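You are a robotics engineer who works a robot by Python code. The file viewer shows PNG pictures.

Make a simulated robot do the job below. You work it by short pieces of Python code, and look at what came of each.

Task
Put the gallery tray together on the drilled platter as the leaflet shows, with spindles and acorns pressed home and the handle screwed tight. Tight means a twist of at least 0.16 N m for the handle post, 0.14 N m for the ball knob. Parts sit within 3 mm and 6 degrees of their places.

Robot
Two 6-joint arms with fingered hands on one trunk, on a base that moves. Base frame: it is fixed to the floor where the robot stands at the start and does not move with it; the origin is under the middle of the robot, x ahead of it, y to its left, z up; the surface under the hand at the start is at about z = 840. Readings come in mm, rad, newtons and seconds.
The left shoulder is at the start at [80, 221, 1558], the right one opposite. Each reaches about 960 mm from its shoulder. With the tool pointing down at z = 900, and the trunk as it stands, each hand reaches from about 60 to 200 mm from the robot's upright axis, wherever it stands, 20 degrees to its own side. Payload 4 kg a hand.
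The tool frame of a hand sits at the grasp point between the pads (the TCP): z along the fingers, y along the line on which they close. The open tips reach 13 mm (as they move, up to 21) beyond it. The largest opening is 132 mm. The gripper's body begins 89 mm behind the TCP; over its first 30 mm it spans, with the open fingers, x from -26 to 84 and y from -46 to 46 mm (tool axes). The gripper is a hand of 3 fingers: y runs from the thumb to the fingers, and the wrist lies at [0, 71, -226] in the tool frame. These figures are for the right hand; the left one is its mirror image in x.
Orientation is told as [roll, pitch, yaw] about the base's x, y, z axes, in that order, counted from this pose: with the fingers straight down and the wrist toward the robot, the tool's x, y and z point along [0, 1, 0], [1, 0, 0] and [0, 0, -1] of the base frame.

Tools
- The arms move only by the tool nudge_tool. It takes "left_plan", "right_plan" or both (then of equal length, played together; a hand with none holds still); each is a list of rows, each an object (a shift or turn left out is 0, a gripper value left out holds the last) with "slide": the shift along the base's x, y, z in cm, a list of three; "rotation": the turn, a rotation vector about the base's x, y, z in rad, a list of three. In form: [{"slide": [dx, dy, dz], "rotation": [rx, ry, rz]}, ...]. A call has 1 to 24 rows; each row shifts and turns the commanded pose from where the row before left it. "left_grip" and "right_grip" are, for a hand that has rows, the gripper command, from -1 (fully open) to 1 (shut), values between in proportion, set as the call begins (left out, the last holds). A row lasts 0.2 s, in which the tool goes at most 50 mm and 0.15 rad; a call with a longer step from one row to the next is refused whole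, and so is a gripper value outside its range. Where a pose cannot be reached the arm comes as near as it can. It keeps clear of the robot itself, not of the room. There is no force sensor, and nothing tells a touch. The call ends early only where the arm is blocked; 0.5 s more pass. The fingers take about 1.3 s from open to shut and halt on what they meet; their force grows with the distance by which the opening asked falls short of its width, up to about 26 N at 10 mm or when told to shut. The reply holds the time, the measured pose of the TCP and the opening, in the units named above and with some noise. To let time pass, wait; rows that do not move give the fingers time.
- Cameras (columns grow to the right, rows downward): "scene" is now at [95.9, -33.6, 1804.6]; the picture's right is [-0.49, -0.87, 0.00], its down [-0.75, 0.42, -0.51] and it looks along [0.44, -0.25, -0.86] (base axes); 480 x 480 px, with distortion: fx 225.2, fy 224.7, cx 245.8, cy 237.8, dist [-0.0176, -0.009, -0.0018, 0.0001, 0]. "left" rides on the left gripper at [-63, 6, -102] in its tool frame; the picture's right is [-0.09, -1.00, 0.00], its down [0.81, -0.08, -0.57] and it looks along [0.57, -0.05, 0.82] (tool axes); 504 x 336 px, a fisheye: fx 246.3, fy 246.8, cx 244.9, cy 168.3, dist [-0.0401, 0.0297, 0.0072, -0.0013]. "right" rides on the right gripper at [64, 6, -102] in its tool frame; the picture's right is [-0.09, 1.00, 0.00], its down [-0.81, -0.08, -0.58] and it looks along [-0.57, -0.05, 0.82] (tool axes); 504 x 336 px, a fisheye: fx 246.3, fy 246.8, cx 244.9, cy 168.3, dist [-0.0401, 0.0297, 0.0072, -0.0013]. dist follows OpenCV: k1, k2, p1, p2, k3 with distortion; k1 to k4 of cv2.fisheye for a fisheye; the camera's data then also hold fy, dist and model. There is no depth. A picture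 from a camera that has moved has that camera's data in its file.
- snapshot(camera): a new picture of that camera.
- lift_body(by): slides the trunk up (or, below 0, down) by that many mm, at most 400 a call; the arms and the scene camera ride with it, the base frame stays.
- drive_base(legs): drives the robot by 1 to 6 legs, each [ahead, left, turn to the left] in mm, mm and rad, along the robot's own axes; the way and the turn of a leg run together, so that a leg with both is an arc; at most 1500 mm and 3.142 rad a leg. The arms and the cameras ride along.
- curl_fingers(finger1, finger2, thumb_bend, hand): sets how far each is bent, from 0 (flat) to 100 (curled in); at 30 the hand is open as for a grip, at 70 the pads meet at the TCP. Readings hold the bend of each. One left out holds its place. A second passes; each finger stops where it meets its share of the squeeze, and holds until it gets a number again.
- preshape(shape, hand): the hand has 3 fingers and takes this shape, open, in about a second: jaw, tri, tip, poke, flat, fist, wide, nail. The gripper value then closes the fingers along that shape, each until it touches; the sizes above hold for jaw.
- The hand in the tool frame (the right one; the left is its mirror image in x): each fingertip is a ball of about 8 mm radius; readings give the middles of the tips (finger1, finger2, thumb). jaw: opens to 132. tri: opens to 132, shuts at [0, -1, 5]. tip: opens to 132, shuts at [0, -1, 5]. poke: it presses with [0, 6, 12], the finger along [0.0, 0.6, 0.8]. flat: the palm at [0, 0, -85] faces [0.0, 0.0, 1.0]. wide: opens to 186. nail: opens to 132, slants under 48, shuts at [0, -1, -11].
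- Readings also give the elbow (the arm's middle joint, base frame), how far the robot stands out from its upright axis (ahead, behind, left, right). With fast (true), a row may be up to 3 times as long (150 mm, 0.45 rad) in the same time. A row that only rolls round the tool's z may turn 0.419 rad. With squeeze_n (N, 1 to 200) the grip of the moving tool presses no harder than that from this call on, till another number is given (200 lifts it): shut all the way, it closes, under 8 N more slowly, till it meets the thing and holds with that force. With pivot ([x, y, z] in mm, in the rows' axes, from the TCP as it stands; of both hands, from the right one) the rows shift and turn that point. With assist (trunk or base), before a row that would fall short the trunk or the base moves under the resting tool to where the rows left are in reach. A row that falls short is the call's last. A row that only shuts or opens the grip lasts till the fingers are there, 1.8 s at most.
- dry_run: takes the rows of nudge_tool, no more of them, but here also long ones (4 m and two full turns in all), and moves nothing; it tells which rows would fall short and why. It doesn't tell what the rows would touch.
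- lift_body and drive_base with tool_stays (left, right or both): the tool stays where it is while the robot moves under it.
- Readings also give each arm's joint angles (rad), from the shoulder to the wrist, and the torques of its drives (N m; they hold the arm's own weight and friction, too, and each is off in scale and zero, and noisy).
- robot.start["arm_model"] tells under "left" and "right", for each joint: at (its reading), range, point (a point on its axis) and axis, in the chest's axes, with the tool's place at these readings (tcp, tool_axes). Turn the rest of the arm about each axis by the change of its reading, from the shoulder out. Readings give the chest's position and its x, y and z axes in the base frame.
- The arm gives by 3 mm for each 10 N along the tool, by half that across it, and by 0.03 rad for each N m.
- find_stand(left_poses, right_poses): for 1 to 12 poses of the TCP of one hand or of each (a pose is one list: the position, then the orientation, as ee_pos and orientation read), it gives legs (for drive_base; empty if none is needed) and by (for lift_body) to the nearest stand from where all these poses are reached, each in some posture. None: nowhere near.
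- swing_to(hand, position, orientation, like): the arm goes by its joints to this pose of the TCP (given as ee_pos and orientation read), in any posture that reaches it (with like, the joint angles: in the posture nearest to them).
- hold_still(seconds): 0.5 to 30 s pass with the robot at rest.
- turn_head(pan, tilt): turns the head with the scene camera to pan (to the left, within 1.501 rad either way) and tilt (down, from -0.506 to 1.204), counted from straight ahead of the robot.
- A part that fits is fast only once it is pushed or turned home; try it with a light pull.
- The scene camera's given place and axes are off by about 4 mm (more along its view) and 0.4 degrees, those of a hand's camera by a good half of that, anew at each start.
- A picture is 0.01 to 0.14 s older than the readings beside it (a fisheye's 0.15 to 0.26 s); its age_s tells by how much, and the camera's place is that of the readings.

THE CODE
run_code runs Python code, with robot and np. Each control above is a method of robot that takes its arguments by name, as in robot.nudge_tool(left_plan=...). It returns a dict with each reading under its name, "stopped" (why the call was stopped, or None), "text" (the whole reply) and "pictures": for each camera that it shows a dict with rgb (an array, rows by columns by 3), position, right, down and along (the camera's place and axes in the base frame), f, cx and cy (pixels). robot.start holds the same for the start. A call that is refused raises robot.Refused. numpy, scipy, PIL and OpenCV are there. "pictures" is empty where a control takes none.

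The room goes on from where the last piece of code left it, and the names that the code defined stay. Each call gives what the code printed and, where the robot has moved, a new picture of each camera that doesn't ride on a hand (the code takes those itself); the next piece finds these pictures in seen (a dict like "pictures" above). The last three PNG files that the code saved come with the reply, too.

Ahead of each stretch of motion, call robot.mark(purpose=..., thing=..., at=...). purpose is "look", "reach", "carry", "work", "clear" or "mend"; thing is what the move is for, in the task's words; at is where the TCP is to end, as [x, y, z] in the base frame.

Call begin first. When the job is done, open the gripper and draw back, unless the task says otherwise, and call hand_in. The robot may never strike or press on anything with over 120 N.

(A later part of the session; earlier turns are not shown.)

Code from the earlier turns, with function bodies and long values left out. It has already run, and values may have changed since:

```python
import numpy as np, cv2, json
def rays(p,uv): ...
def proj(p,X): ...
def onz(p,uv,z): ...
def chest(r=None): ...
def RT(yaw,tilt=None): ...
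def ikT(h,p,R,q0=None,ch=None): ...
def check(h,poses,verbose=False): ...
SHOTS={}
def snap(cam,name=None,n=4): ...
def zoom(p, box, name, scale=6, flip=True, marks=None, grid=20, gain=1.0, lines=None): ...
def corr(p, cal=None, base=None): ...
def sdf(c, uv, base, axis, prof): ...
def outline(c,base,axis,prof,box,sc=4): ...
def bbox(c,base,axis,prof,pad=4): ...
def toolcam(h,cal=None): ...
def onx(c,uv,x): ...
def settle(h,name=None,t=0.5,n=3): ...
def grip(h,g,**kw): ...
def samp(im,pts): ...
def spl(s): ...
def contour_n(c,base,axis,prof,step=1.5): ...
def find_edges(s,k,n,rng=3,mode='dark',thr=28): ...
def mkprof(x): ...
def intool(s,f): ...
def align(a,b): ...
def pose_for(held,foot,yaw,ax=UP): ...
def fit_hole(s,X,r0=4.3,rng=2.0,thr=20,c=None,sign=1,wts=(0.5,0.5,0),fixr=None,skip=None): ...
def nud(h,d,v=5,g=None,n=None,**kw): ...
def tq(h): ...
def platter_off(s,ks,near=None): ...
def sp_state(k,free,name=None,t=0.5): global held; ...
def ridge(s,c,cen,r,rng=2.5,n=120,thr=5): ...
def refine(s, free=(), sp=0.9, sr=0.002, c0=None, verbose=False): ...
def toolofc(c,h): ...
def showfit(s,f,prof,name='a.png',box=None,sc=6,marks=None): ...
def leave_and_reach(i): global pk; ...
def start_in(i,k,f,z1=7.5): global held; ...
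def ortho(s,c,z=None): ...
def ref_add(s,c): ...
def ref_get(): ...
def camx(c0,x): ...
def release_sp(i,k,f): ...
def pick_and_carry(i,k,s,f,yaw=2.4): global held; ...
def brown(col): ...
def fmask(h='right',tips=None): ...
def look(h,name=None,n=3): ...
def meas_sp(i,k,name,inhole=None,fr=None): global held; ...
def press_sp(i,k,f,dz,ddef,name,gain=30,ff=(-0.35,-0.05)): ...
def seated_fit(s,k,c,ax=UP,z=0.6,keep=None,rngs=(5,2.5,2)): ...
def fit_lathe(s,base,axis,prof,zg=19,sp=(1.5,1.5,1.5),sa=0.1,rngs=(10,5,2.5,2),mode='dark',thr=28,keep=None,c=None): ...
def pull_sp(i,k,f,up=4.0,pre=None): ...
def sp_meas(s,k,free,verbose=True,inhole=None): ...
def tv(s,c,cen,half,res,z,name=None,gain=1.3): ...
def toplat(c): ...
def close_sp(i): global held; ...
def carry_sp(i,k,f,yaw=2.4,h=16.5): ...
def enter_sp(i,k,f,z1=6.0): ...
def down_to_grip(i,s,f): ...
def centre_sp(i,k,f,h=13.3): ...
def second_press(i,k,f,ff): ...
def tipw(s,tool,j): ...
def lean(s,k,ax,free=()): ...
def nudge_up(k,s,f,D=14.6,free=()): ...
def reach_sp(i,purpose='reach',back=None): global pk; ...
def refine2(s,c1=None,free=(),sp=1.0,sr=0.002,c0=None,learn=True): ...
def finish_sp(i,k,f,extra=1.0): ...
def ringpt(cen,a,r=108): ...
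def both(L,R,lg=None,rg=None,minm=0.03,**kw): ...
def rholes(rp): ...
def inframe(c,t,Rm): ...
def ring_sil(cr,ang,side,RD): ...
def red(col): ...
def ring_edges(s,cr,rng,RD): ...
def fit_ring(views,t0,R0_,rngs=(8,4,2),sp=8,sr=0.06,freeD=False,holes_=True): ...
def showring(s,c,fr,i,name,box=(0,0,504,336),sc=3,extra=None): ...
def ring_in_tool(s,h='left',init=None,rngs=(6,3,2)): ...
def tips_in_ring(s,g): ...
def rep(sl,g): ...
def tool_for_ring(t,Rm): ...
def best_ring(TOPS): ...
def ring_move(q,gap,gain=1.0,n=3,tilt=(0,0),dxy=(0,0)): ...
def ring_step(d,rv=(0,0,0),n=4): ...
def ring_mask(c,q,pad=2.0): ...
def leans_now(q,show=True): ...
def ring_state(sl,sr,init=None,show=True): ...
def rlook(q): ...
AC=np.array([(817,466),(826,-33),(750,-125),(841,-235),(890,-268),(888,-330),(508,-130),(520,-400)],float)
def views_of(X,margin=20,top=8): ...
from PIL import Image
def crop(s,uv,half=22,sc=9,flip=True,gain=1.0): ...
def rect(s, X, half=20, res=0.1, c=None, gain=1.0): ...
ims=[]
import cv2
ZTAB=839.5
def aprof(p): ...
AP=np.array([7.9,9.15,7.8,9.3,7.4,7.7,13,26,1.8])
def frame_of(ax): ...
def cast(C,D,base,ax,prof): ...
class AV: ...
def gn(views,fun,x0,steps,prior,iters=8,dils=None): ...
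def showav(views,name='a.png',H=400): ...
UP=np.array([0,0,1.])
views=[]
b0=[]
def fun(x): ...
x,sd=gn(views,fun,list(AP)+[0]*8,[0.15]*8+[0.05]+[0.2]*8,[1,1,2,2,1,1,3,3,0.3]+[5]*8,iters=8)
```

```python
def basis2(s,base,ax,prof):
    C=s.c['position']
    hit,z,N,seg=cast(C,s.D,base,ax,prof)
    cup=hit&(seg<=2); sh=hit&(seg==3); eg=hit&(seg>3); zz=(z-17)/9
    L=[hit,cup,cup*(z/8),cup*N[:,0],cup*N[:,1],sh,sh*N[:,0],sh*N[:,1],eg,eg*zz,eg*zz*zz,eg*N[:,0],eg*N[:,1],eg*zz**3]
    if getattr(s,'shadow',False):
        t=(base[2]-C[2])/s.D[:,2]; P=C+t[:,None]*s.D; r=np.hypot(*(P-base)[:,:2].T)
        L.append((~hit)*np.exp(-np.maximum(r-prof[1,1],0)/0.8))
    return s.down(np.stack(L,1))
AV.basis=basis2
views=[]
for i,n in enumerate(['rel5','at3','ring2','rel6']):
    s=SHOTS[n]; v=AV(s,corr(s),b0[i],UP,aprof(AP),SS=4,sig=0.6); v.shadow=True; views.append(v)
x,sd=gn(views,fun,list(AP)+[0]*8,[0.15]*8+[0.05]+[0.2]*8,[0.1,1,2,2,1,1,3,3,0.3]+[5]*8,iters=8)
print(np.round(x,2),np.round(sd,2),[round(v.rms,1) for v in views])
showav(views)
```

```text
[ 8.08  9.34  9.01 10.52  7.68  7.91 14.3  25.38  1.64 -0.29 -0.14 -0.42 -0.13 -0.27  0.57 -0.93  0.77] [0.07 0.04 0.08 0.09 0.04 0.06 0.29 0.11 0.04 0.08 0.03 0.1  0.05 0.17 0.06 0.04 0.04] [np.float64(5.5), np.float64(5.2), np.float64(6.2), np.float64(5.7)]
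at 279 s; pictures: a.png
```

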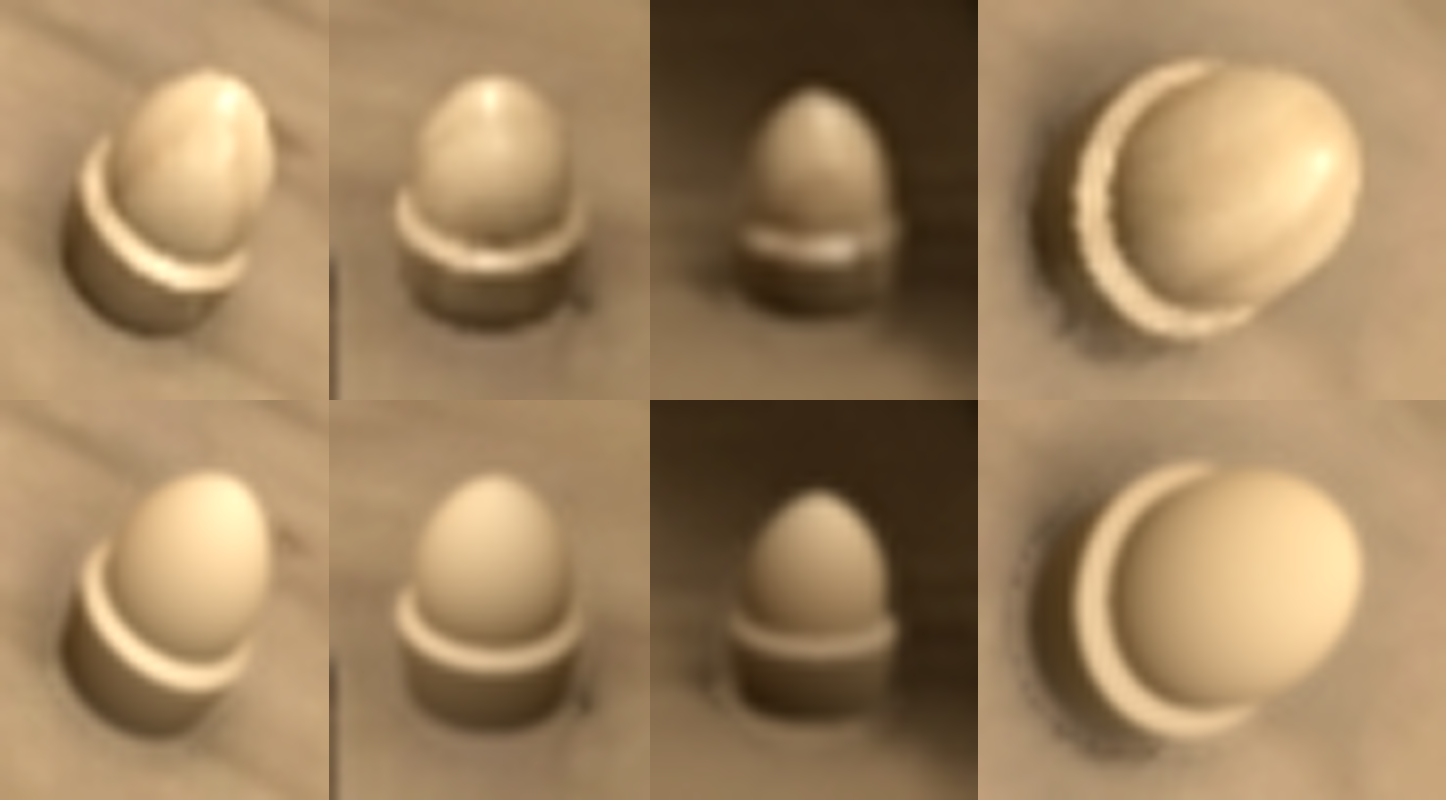

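```python
AP=x[:9].copy(); APR=aprof(AP); CO0=views[0].co.copy()
def find_acorn(s,xy,c=None,rng=14,z=ZTAB,ex=None,ax=UP):
    c=c or corr(s); b=np.array([xy[0],xy[1],z],float)
    v=AV(s,c,b,ax,APR,pad=3,SS=2,sig=0.6); v.shadow=True
    B=v.basis(b,ax,APR); T=B[...,1:]@CO0+(1-B[...,:1])*np.array([165,135,100])
    T=T.mean(2).astype(np.float32); im=s.get('rgbf',s['rgb']).astype(np.float32).mean(2)
    sc=246/np.linalg.norm(b-c['position']); k=int(rng*sc)+1
    im=cv2.copyMakeBorder(im,k,k,k,k,cv2.BORDER_REPLICATE)
    sub=im[v.v0:v.v1+1+2*k,v.u0:v.u1+1+2*k]
    m=cv2.dilate((B[...,0]>0.3).astype(np.uint8),np.ones((3,3),np.uint8)).astype(np.float32)
    r=np.nan_to_num(cv2.matchTemplate(sub,T,cv2.TM_CCOEFF_NORMED,mask=m),nan=0,posinf=0); iy,ix=np.unravel_index(r.argmax(),r.shape)
    uv=proj(c,np.array([b+[0,0,10]]))[0]+[ix-k,iy-k]
    b=np.array(onz(c,np.array([uv]),z+10)).ravel()-[0,0,10]
    v=AV(s,c,b,ax,APR,SS=3,sig=0.6,ex=ex); v.shadow=True
    x,sd=gn([v],lambda x:[(b+[x[0],x[1],0],ax,APR)],[0,0],[0.2,0.2],[5,5],iters=5)
    return b+[x[0],x[1],0],v,r.max()
vs=[]
for i,n in [(0,'ring2'),(0,'ring0'),(1,'rel3'),(1,'ringdone_r'),(2,'rel5'),(2,'ringdone_r'),(3,'at3'),(4,'at3'),(4,'at5'),(5,'at7'),(5,'at3'),(6,'rel6'),(6,'rv0')]:
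    try:
        b,v,sc=find_acorn(SHOTS[n],AC[i],rng=16); vs.append(v); print(i,n,np.round(b,1),round(sc,2),round(v.rms,1))
    except Exception as e: print(i,n,'fail',e)
showav(vs,H=160)
for nm,X in [('post',(835,-112,890)),('ball',(805.6,-369.7,860)),('collar',(612,-158,845))]:
    print(nm,[(n,round(d),np.round(uv).tolist(),round(el)) for d,n,uv,el,az in views_of(X,margin=45,top=12)])
```

```text
0 ring2 [810.4 469.6 839.5] 0.78 6.2
0 ring0 [811.9 469.4 839.5] 0.77 5.0
1 rel3 [828.6 -27.2 839.5] 0.96 4.9
1 ringdone_r [828.8 -26.7 839.5] 0.94 4.7
2 rel5 [ 757.7 -120.2  839.5] 0.97 5.7
2 ringdone_r [ 755.8 -119.8  839.5] 0.93 5.7
3 at3 [ 848.  -229.8  839.5] 0.94 5.2
4 at3 [ 896.4 -261.2  839.5] 0.9 5.7
4 at5 [ 896.8 -261.1  839.5] 0.88 6.0
5 at7 [ 900.  -324.5  839.5] 0.89 4.7
5 at3 [ 882.8 -312.1  839.5] 0.75 1.9
6 rel6 [ 516.8 -133.7  839.5] 0.92 5.7
6 rv0 [ 516.9 -134.5  839.5] 0.86 6.8
post [('grip1', 213, [312.0, 290.0], 24), ('pre1', 221, [308.0, 268.0], 30), ('rel5', 236, [56.0, 271.0], 20), ('pull5', 237, [57.0, 268.0], 21), ('pc5', 237, [55.0, 269.0], 20), ('pullb5', 238, [56.0, 265.0], 22), ('pb5', 241, [55.0, 267.0], 21), ('pa5', 242, [57.0, 262.0], 22), ('in5', 243, [57.0, 259.0], 23), ('cen5', 244, [61.0, 256.0], 24), ('grip3', 245, [354.0, 290.0], 22), ('hov5', 248, [59.0, 248.0], 24)]
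ball [('at7', 170, [195.0, 210.0], 43), ('grip7', 170, [195.0, 210.0], 43), ('grip5', 175, [126.0, 186.0], 42), ('at5', 175, [126.0, 186.0], 43), ('pre7', 186, [198.0, 194.0], 47), ('pre5', 187, [139.0, 166.0], 48), ('at3', 192, [69.0, 163.0], 39), ('grip3', 193, [71.0, 161.0], 39), ('pre3', 205, [81.0, 147.0], 43), ('grip6', 208, [181.0, 250.0], 34), ('at6', 208, [182.0, 250.0], 34), ('grip4', 211, [126.0, 228.0], 34)]
collar [('pb7', 158, [85.0, 88.0], 55), ('rel7', 160, [85.0, 86.0], 56), ('pull7', 160, [88.0, 85.0], 57), ('pa7', 164, [88.0, 86.0], 56), ('in7', 167, [92.0, 81.0], 58), ('hov7', 170, [95.0, 82.0], 59), ('cen7', 174, [95.0, 79.0], 59), ('grip2', 186, [428.0, 86.0], 47), ('pre2', 200, [413.0, 74.0], 51), ('h2b', 205, [362.0, 70.0], 61), ('h2', 205, [362.0, 70.0], 61), ('hov6', 228, [46.0, 130.0], 41)]
at 279 s; pictures: a.png
```

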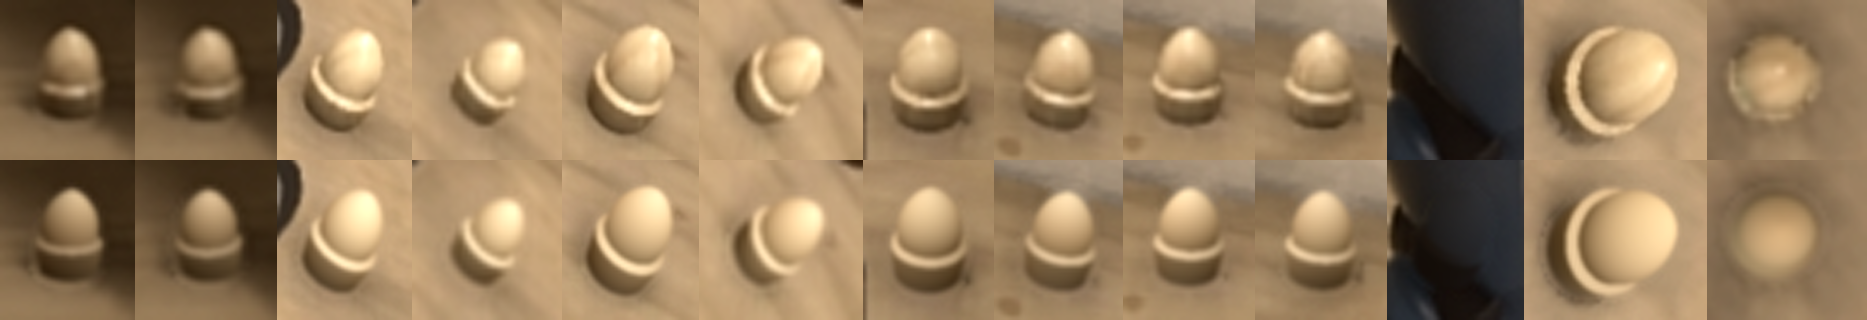

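```python
AC=np.array([(811,469.5),(828.7,-27),(757,-120),(848,-229.8),(896.6,-261.1),(900,-324.5),(516.8,-134),(526,-400)],float)
ims=[rect(SHOTS[n],[835,-112,900],half=75,res=0.25,gain=1.4)[0] for n in ['pre1','rel5','hov5']]
ims2=[rect(SHOTS[n],[835,-112,900],half=75,res=0.25,gain=1.4)[0] for n in ['h2b','pre3','r2']]
Image.fromarray(np.vstack([np.hstack(ims),np.hstack(ims2)])).save('a.png')
zoom(SHOTS['rel5'],(0,0,504,336),'b.png',scale=3)
```

```text
at 279 s; pictures: a.png, b.png
```

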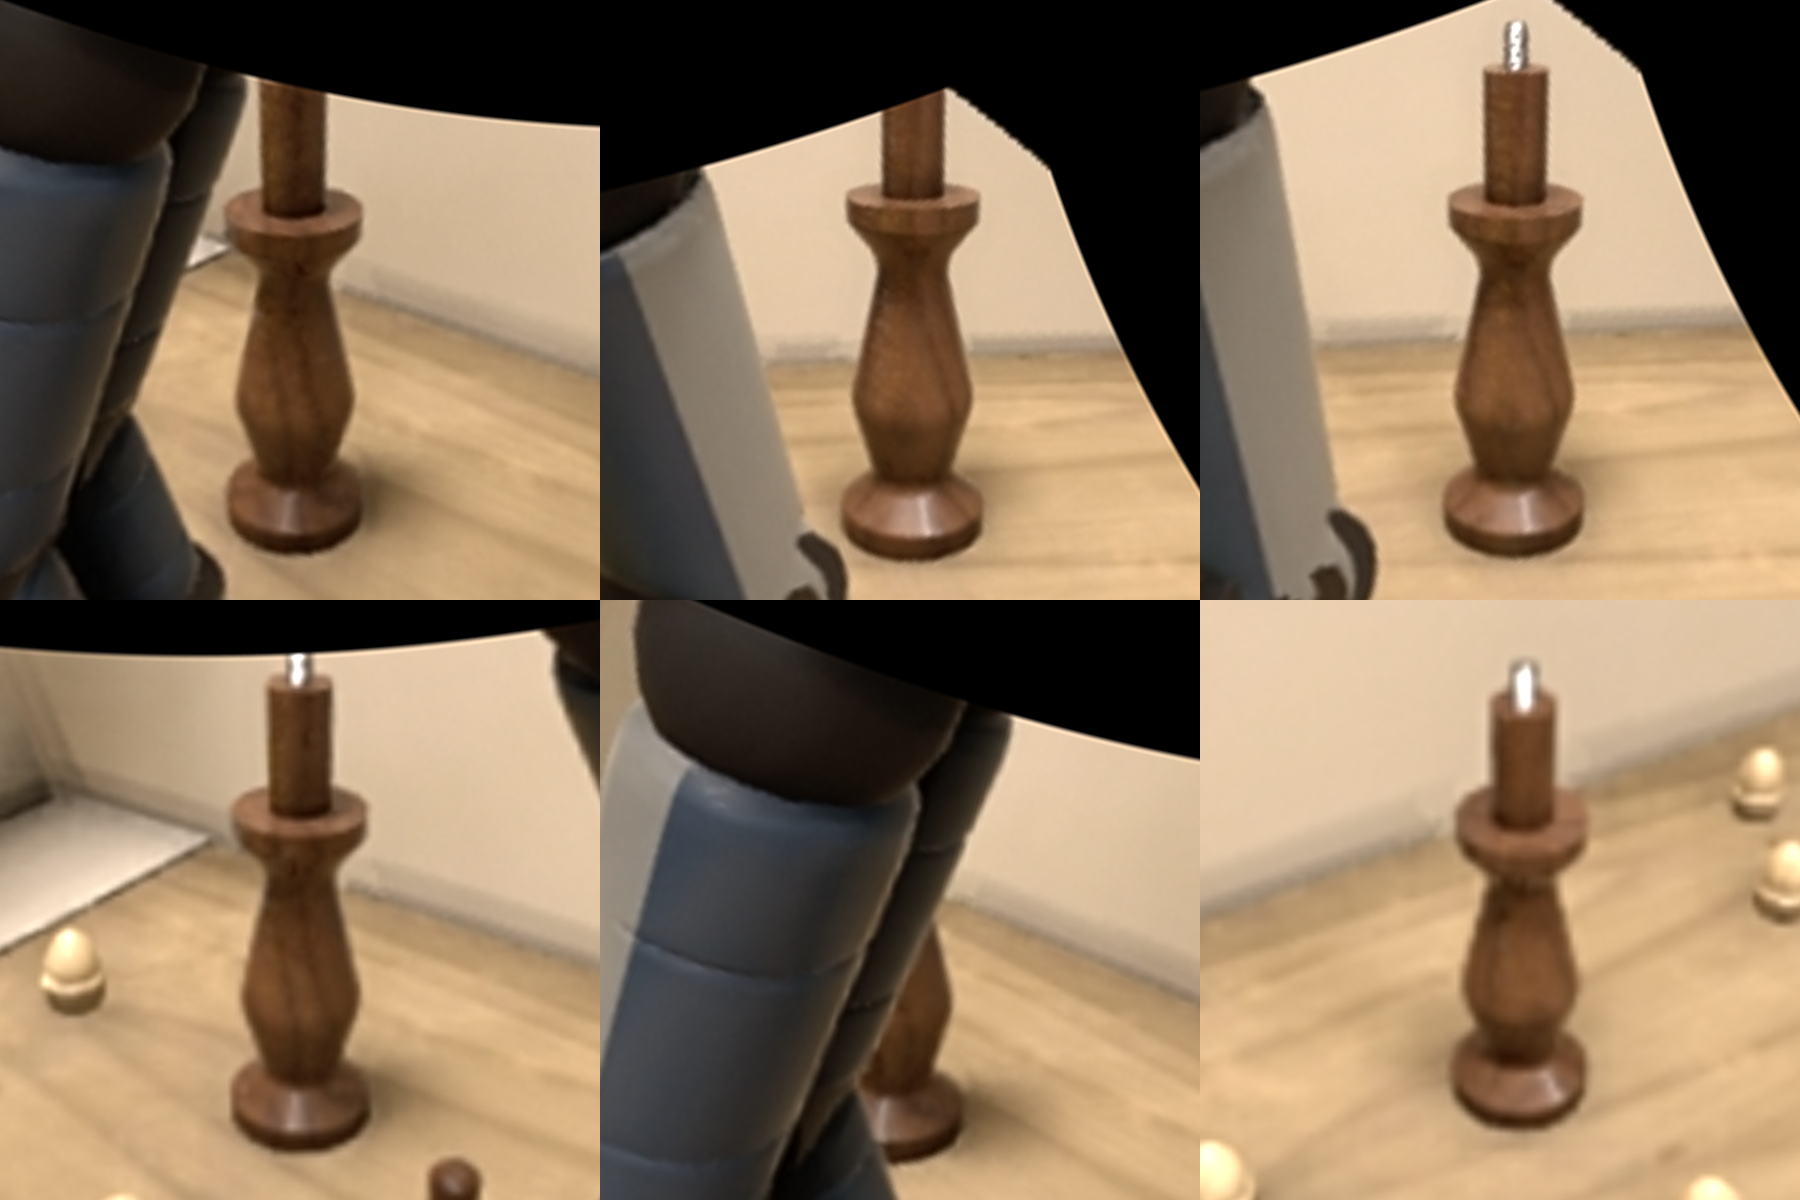

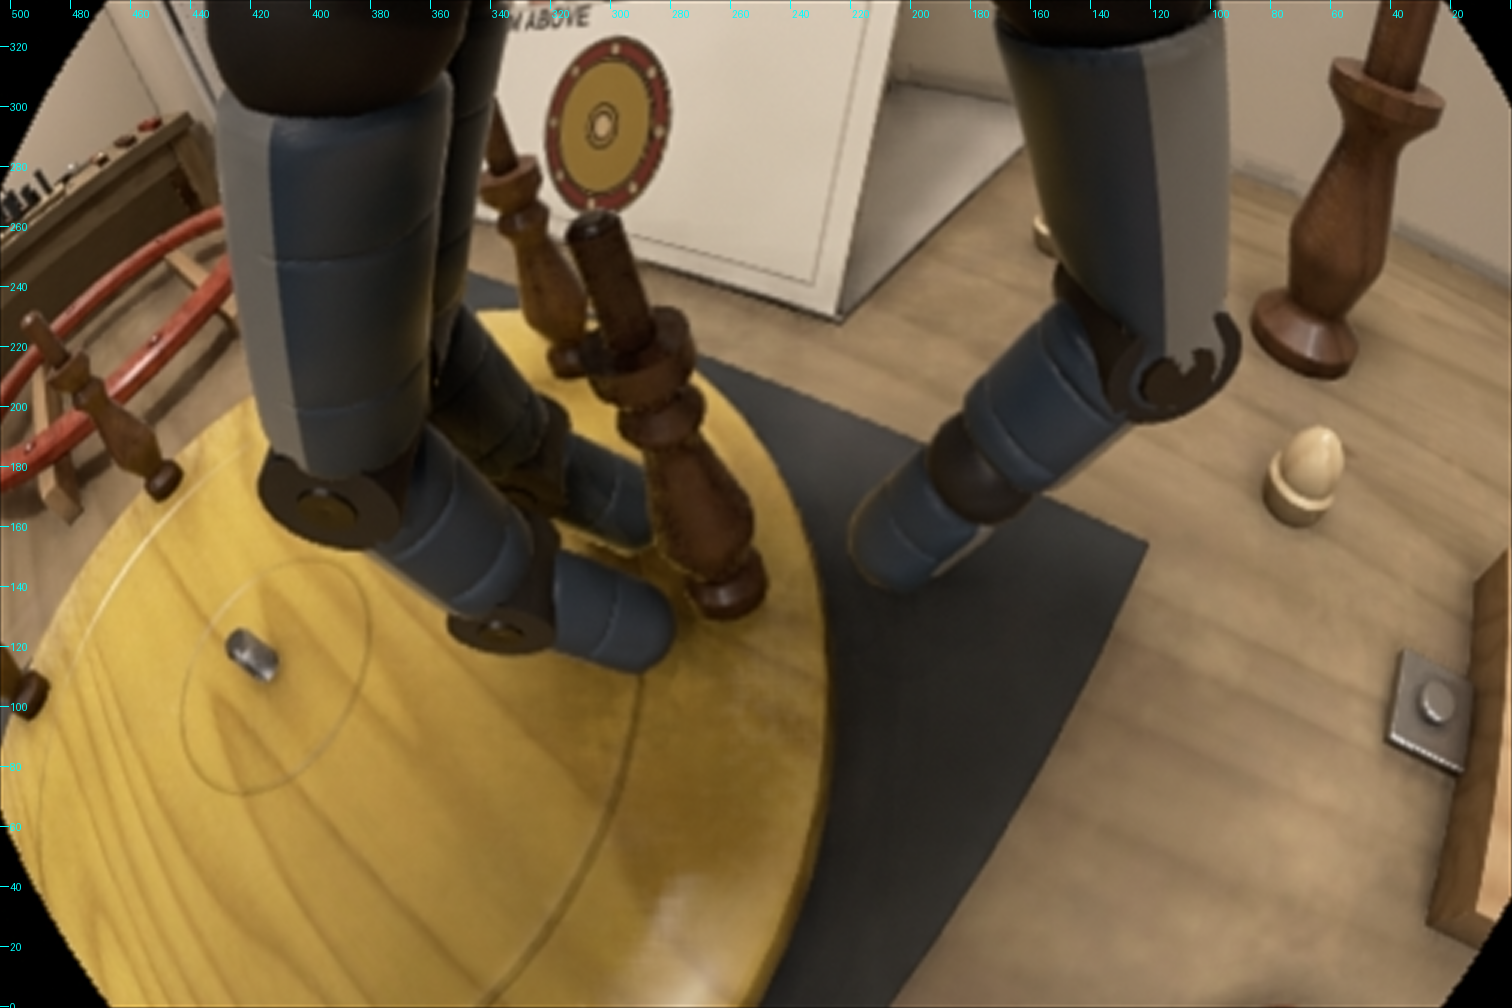

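```python
def unrect(s,X,px,half,res):
    c=corr(s); X=np.array(X,float); d=X-c['position']; d/=np.linalg.norm(d); rt=np.cross(d,UP); rt/=np.linalg.norm(rt); up=np.cross(rt,d)
    P=X+rt*(px[0]*res-half)+up*(half-px[1]*res); D=P-c['position']; return c['position'],D/np.linalg.norm(D)
def trirays(L):
    A=np.zeros((3,3));b=np.zeros(3)
    for C,D in L: M=np.eye(3)-np.outer(D,D); A+=M; b+=M@C
    P=np.linalg.solve(A,b); return P,[round(float(np.linalg.norm(np.cross(P-C,D))),2) for C,D in L]
X=[835,-112,900]
print('disc top',trirays([unrect(SHOTS[n],X,px,75,0.25) for n,px in [('pre1',(293,208)),('rel5',(313,196)),('hov5',(316,201)),('h2b',(300,207)),('r2',(322,215))]]))
print('stud top',trirays([unrect(SHOTS[n],X,px,75,0.25) for n,px in [('hov5',(316,21)),('r2',(325,62))]]))
# silhouette fit
def pprof(p):
    rf,hf,r1,h1,rb,hb,r2,h2,rd,hd0,hd1,rn,hn,hs=p
    return np.array([(0,0.01),(0,rf),(hf,rf),(h1,r1),(hb-1.5,rb),(hb+1.5,rb),(h2,r2),(hd0,rd),(hd1,rd),(hd1,rn),(hn,rn),(hn,3.0),(hs,3.0),(hs,0.01)])
class PV(AV):
    def basis(s,base,ax,prof):
        hit,z,N,seg=cast(s.c['position'],s.D,base,ax,prof)
        L=[hit]+[(seg==i) for i in range(1,len(prof)-1)]+[hit*N[:,0],hit*N[:,1]]
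        return s.down(np.stack(L,1))
    def res(s,base,ax,prof,upd=False):
        B=s.basis(base,ax,prof); y=(s.im-(1-B[...,:1])*s.bg)[s.use]; X=B[...,1:][s.use]
        w=s.wt[:,None]; Xw=X*w
        co=np.linalg.solve(Xw.T@Xw+1e-2*np.eye(X.shape[1]),Xw.T@(y*w)); r=y-X@co
        if upd:
            e=np.sqrt((r**2).mean(1)); s.sd=1.4*np.median(e)+0.5; s.wt=1/np.sqrt(1+(e/(2.5*s.sd))**2); s.co=co
            s.model=B[...,1:]@co+(1-B[...,:1])*s.bg; s.rms=np.sqrt((r**2).mean())
        return (r*w).ravel()
PP=np.array([18.5,5,10,14,15.3,35,9,68,16,78,84,7.6,117,129.])
pb=np.array([836.5,-115.5,ZTAB])
names=['hov5','h2b','pre1']
views=[PV(SHOTS[n],corr(SHOTS[n]),pb,UP,pprof(PP),SS=2,sig=0.6,ex=(SHOTS[n]['rgb'].astype(int).sum(2)<12)|(SHOTS[n]['rgb'][...,2].astype(int)>SHOTS[n]['rgb'][...,0].astype(int)+4)) for n in names]
def fun(x):
    pr=pprof(x[:14]); return [(pb+[x[14]+x[16+3*i],x[15]+x[17+3*i],x[18+3*i]],UP,pr) for i in range(3)]
x,sd=gn(views,fun,list(PP)+[0]*11,[0.3]*25,[2]*14+[5,5]+[0.7]*9,iters=6,dils=[4,3,3,2,2,1])
print(np.round(x,1)); showav(views,H=500)
```

```text
disc top (array([ 829.9 , -114.84,  927.23]), [0.78, 0.38, 0.33, 0.78, 0.12])
stud top (array([ 828.6 , -114.46,  967.9 ]), [0.26, 0.26])
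[ 19.3   6.6   9.7  13.9  15.4  36.9   8.1  73.   16.1  84.9  90.1   7.4 120.9 130.3  -2.1   2.3   0.8  -2.6  -3.7   0.3   1.   -4.7  -1.2   1.7
  -4.9]
at 279 s; pictures: a.png
```

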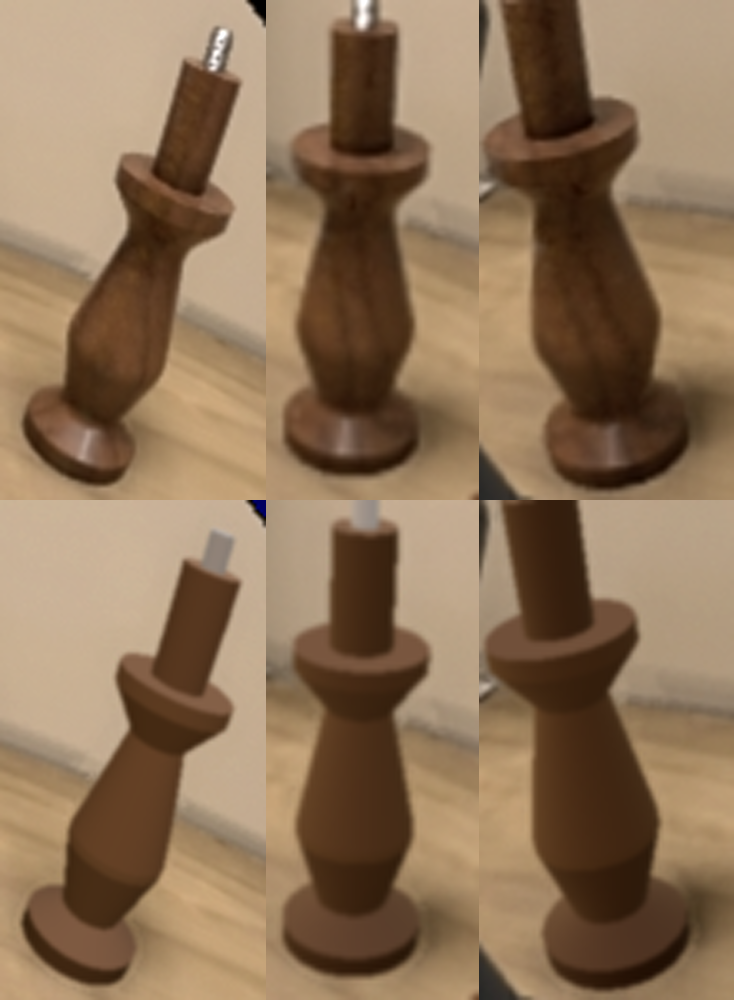

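```python
PP=np.array([18.5,5.5,9.5,13.5,15,36,8.2,70,15.8,82,87.5,7.4,117,128.5])
pb=np.array([829.7,-114.8,ZTAB])
views=[PV(SHOTS[n],corr(SHOTS[n]),pb,UP,pprof(PP),SS=2,sig=0.6,ex=(SHOTS[n]['rgb'].astype(int).sum(2)<12)|(SHOTS[n]['rgb'][...,2].astype(int)>SHOTS[n]['rgb'][...,0].astype(int)+4)) for n in names]
x,sd=gn(views,fun,list(PP)+[0]*11,[0.3]*25,[2]*14+[5,5]+[0.7]*9,iters=6,dils=[3,2,2,2,1,1])
print(np.round(x,1)); showav(views,H=500)
PP=x[:14].copy(); PPR=pprof(PP); POST=pb+[x[14],x[15],0]; print(POST)
s=SHOTS['rel5']; c=corr(s)
print('leaflet corner',onz(c,np.array([[503-840/3,335-322/3]]),ZTAB))
zoom(SHOTS['ringdone_r'],(0,200,200,336),'b.png',scale=5,gain=1.2)
zoom(SHOTS['ring2'],(150,200,350,336),'c.png',scale=5,gain=1.5)
```

```text
[ 18.7   6.5   9.4  13.8  15.   36.3   7.9  71.6  15.7  83.1  88.2   7.2 118.4 127.7   0.4  -0.1   0.2  -0.1  -0.4   0.4  -0.4  -0.6  -0.6   0.5
  -1.1]
[ 830.08 -114.92  839.5 ]
leaflet corner [[756.43  15.13 839.5 ]]
at 279 s; pictures: a.png, b.png, c.png
```

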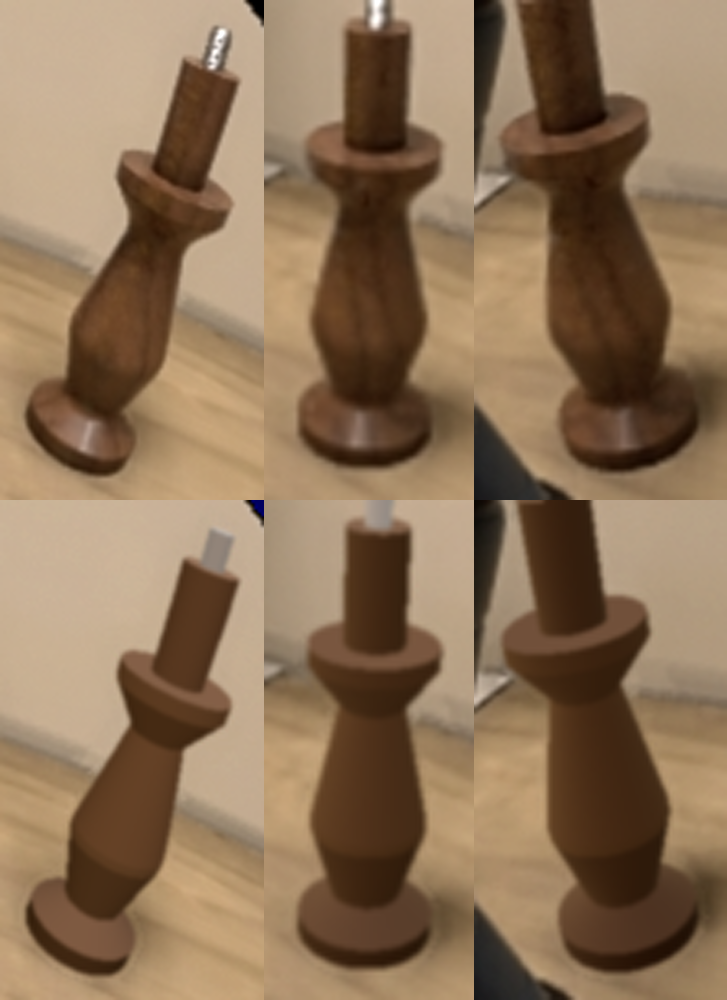

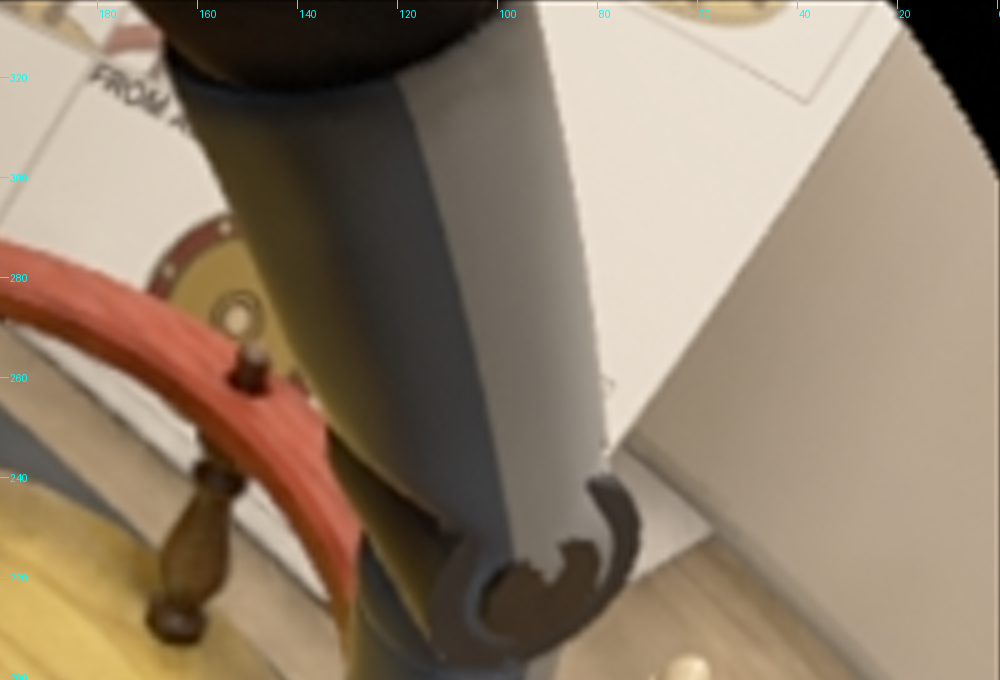

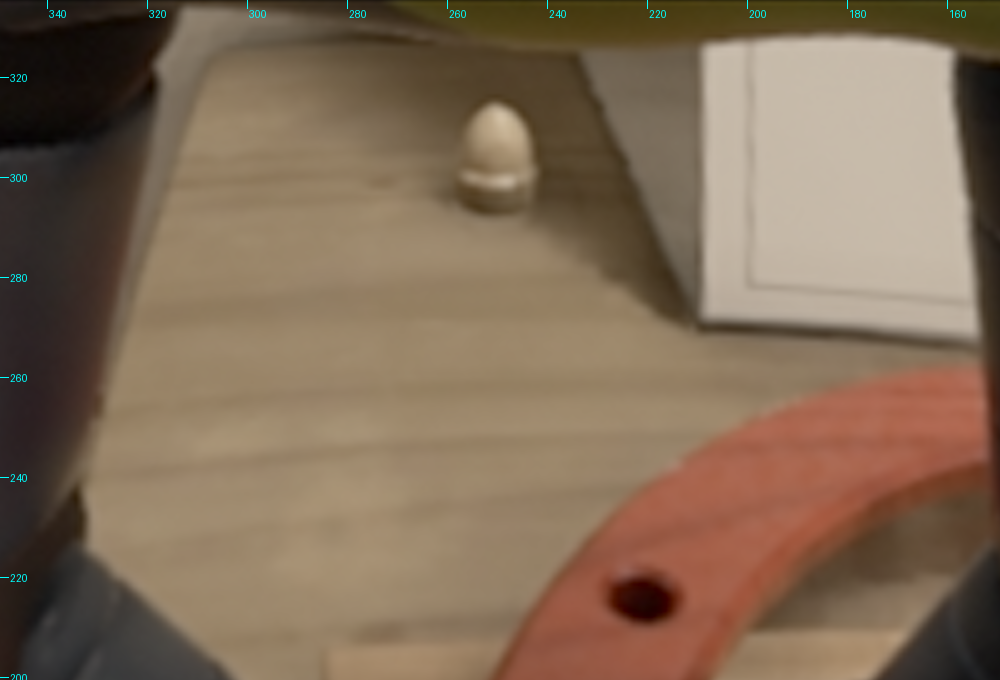

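```python
s=SHOTS['ring2']; print('leaflet left corner',onz(corr(s),np.array([[209.5,271]]),ZTAB))
ch=chest(); print(ch)
print(ikT('right',np.array([757,-120,855.]),RT(2.5)))
am=robot.start['arm_model']['right']; print(am if len(str(am))<2500 else str(am)[:2500])
print(check('right',[(np.array([757,-120,855.]),RT(2.5))]))
```

```text
leaflet left corner [[755.53 432.74 839.5 ]]
(array([  86.49,  121.95, 1500.5 ]), array([[ 1.  , -0.01,  0.  ],
       [ 0.01,  1.  , -0.  ],
       [-0.  ,  0.  ,  1.  ]]))
(array([-0.02,  0.49,  0.  ,  0.88, -0.56, -0.87, -2.21]), np.float64(1.3716361540122408e-07), np.float64(0.7968946179233245))
{'at': [0.0, 0.67649, 0.0, 0.65136, 0.0, -2.02353, 0.0], 'range': [[-1.8675, 1.8675], [-1.15192, 2.16421], [0.0, 0.0], [0.03491, 2.56563], [-2.86234, 2.86234], [-2.00713, 2.00713], [-3.00197, 3.00197]], 'point': [[74.0, -220.8, 104.0], [74.4, -220.8, 0.4], [145.2, -220.8, -87.1], [339.7, -220.8, -267.3], [437.0, -220.8, -330.1], [663.0, -220.8, -385.3], [618.3, -220.8, -439.2]], 'axis': [[0.0036, 0.0, -1.0], [0.0, -1.0, 0.0], [0.0, 0.0, 0.0], [0.0, -1.0, 0.0], [0.9715, 0.0, -0.2371], [0.0, -1.0, 0.0001], [-0.6382, -0.0001, -0.7699]], 'slides': [False, False, False, False, False, False, False], 'tcp': [593.6, -220.8, -611.3], 'tool_axes': [[0.0, 1.0, -0.0001], [1.0, 0.0, 0.006], [0.006, -0.0001, -1.0]]}
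(np.float64(0.797), np.float64(0.0), array([-0.02,  0.49,  0.  ,  0.88, -0.56, -0.87, -2.21]))
at 279 s; pictures: none, as the robot has not moved
```

```python
sc=snap('scene','scene4',n=6)
zoom(sc,(330,160,480,300),'a.png',scale=8,flip=False,gain=1.3)
zoom(sc,(0,100,170,300),'b.png',scale=6,flip=False,gain=1.3)
print(sc['position'])
zoom(SHOTS['at7'],(100,180,330,336),'c.png',scale=6,gain=1.2)
```

```text
[ 180.07  115.26 1742.7 ]
at 279 s; pictures: a.png, b.png, c.png
```

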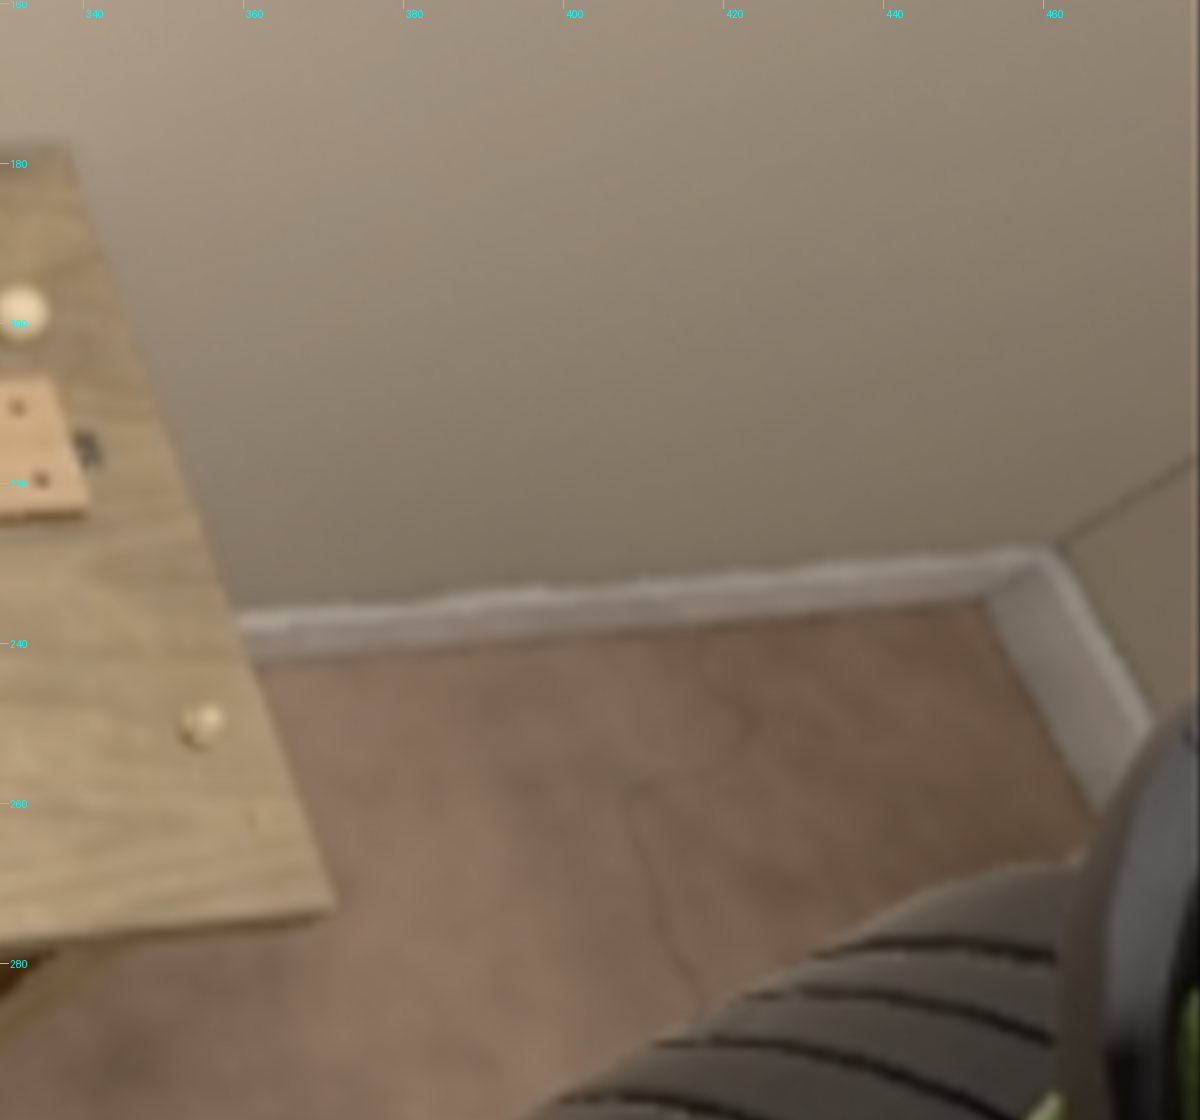

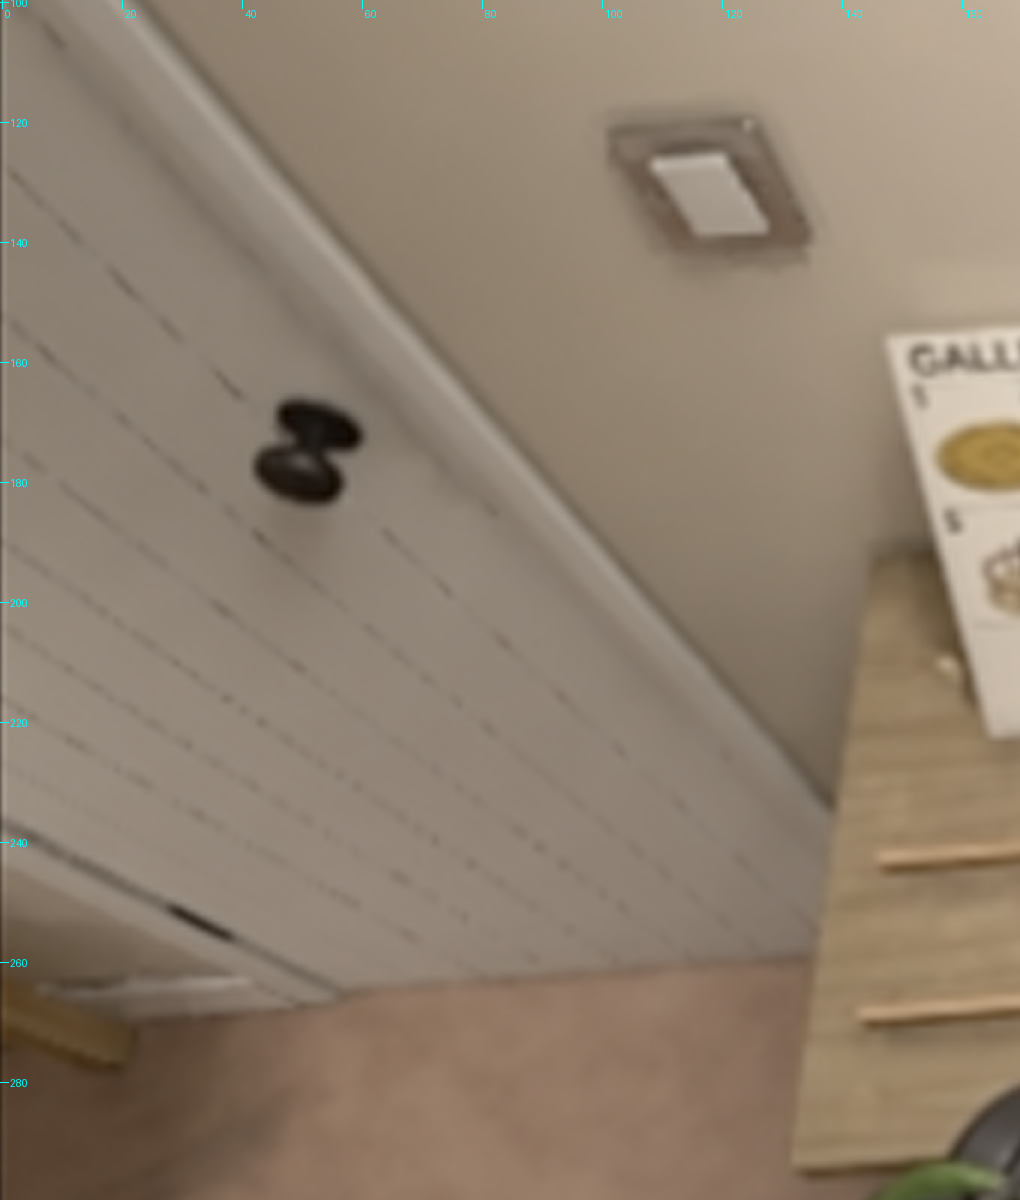

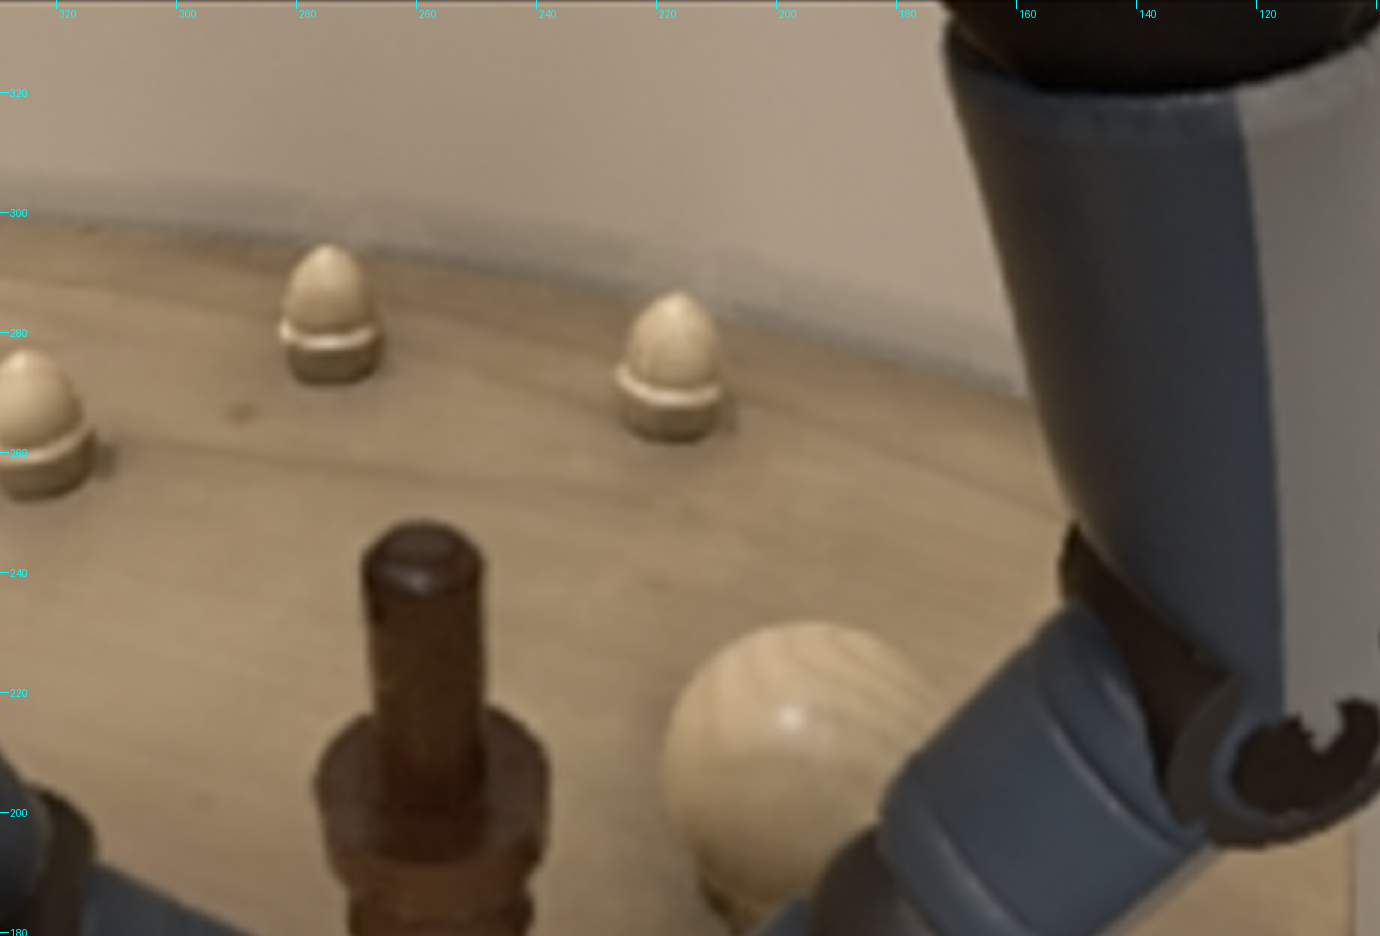

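```python
def px(a,x0,y0,k): return np.array([[x0+u/k-0.5,y0+v/k-0.5] for u,v in a])
print('skirting foot',onz(sc,px([(260,661),(600,635),(980,598)],330,160,8),0))
print('door foot',onz(sc,px([(345,996),(800,955),(140,1021)],0,100,6),0))
print('table back',onz(sc,px([(0,151),(68,148)],330,160,8),ZTAB),onz(sc,px([(875,558)],0,100,6),ZTAB))
print('table front',onz(sc,px([(0,940),(335,907)],330,160,8),ZTAB))
print('acorn7',onz(sc,px([(198,729)],330,160,8),ZTAB+6),'ball',onz(sc,px([(21,312)],330,160,8),860))
s=SHOTS['at7']; c=corr(s)
print('back edge',onz(c,np.array([[329.5-u/6,335.5-v/6] for u,v in [(20,218),(450,262),(780,322),(1020,396)]]),ZTAB))
# wall: vertical door-frame edge and room corner
def vline(s,uvs):
    D=np.array(rays(s,uvs)); return s['position'],D[:,:2]/np.linalg.norm(D[:,:2],axis=1)[:,None]
for nm in ['scene1','scene2','scene3','scene4']: print(nm,SHOTS[nm]['position'])
print('skirting top z for wall x', [(X,[np.round(sc['position']+d*(X-sc['position'][0])/d[0]) for d in rays(sc,px([(260,610),(1045,545)],330,160,8))]) for X in (950,970,990)])
```

```text
skirting foot [[  907.55  -972.42     0.  ]
 [  896.33 -1358.15     0.  ]
 [  891.74 -1814.76     0.  ]]
door foot [[ 967.79 1608.32    0.  ]
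 [ 964.83  977.22    0.  ]
 [ 958.43 1897.07    0.  ]]
table back [[ 933.69 -404.78  839.5 ]
 [ 931.53 -449.91  839.5 ]] [[943.93 541.13 839.5 ]]
table front [[ 416.11 -259.06  839.5 ]
 [ 413.57 -439.6   839.5 ]]
acorn7 [[ 518.4  -396.81  845.5 ]] ball [[ 791.91 -370.68  860.  ]]
back edge [[ 944.15 -149.68  839.5 ]
 [ 945.43 -262.76  839.5 ]
 [ 947.59 -333.05  839.5 ]
 [ 943.31 -382.51  839.5 ]]
scene1 [  96.22   23.27 1804.7 ]
scene2 [ 180.26  116.82 1800.2 ]
scene3 [ 178.95  116.44 1742.8 ]
scene4 [ 180.07  115.26 1742.7 ]
skirting top z for wall x [(950, [array([ 950., -968.,   39.]), array([  950., -1935.,    -5.])]), (970, [array([ 970., -997.,   -5.]), array([  970., -1988.,   -51.])]), (990, [array([  990., -1025.,   -49.]), array([  990., -2041.,   -96.])])]
at 279 s; pictures: none, as the robot has not moved
```

```python
zoom(sc,(120,255,390,375),'a.png',scale=6,flip=False,gain=1.8)
zoom(SHOTS['r0'],(0,0,504,336),'b.png',scale=3,gain=1.5)
zoom(SHOTS['scene1'],(100,170,400,400),'c.png',scale=5,flip=False,gain=1.6)
print(SHOTS['r0']['position'],robot.start['stands out'] if 'stands out' in robot.start else robot.start.keys())
```

```text
[ 594.59  197.52 1045.  ] [726.0, 290.0, 292.0, 293.0]
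at 279 s; pictures: a.png, b.png, c.png
```

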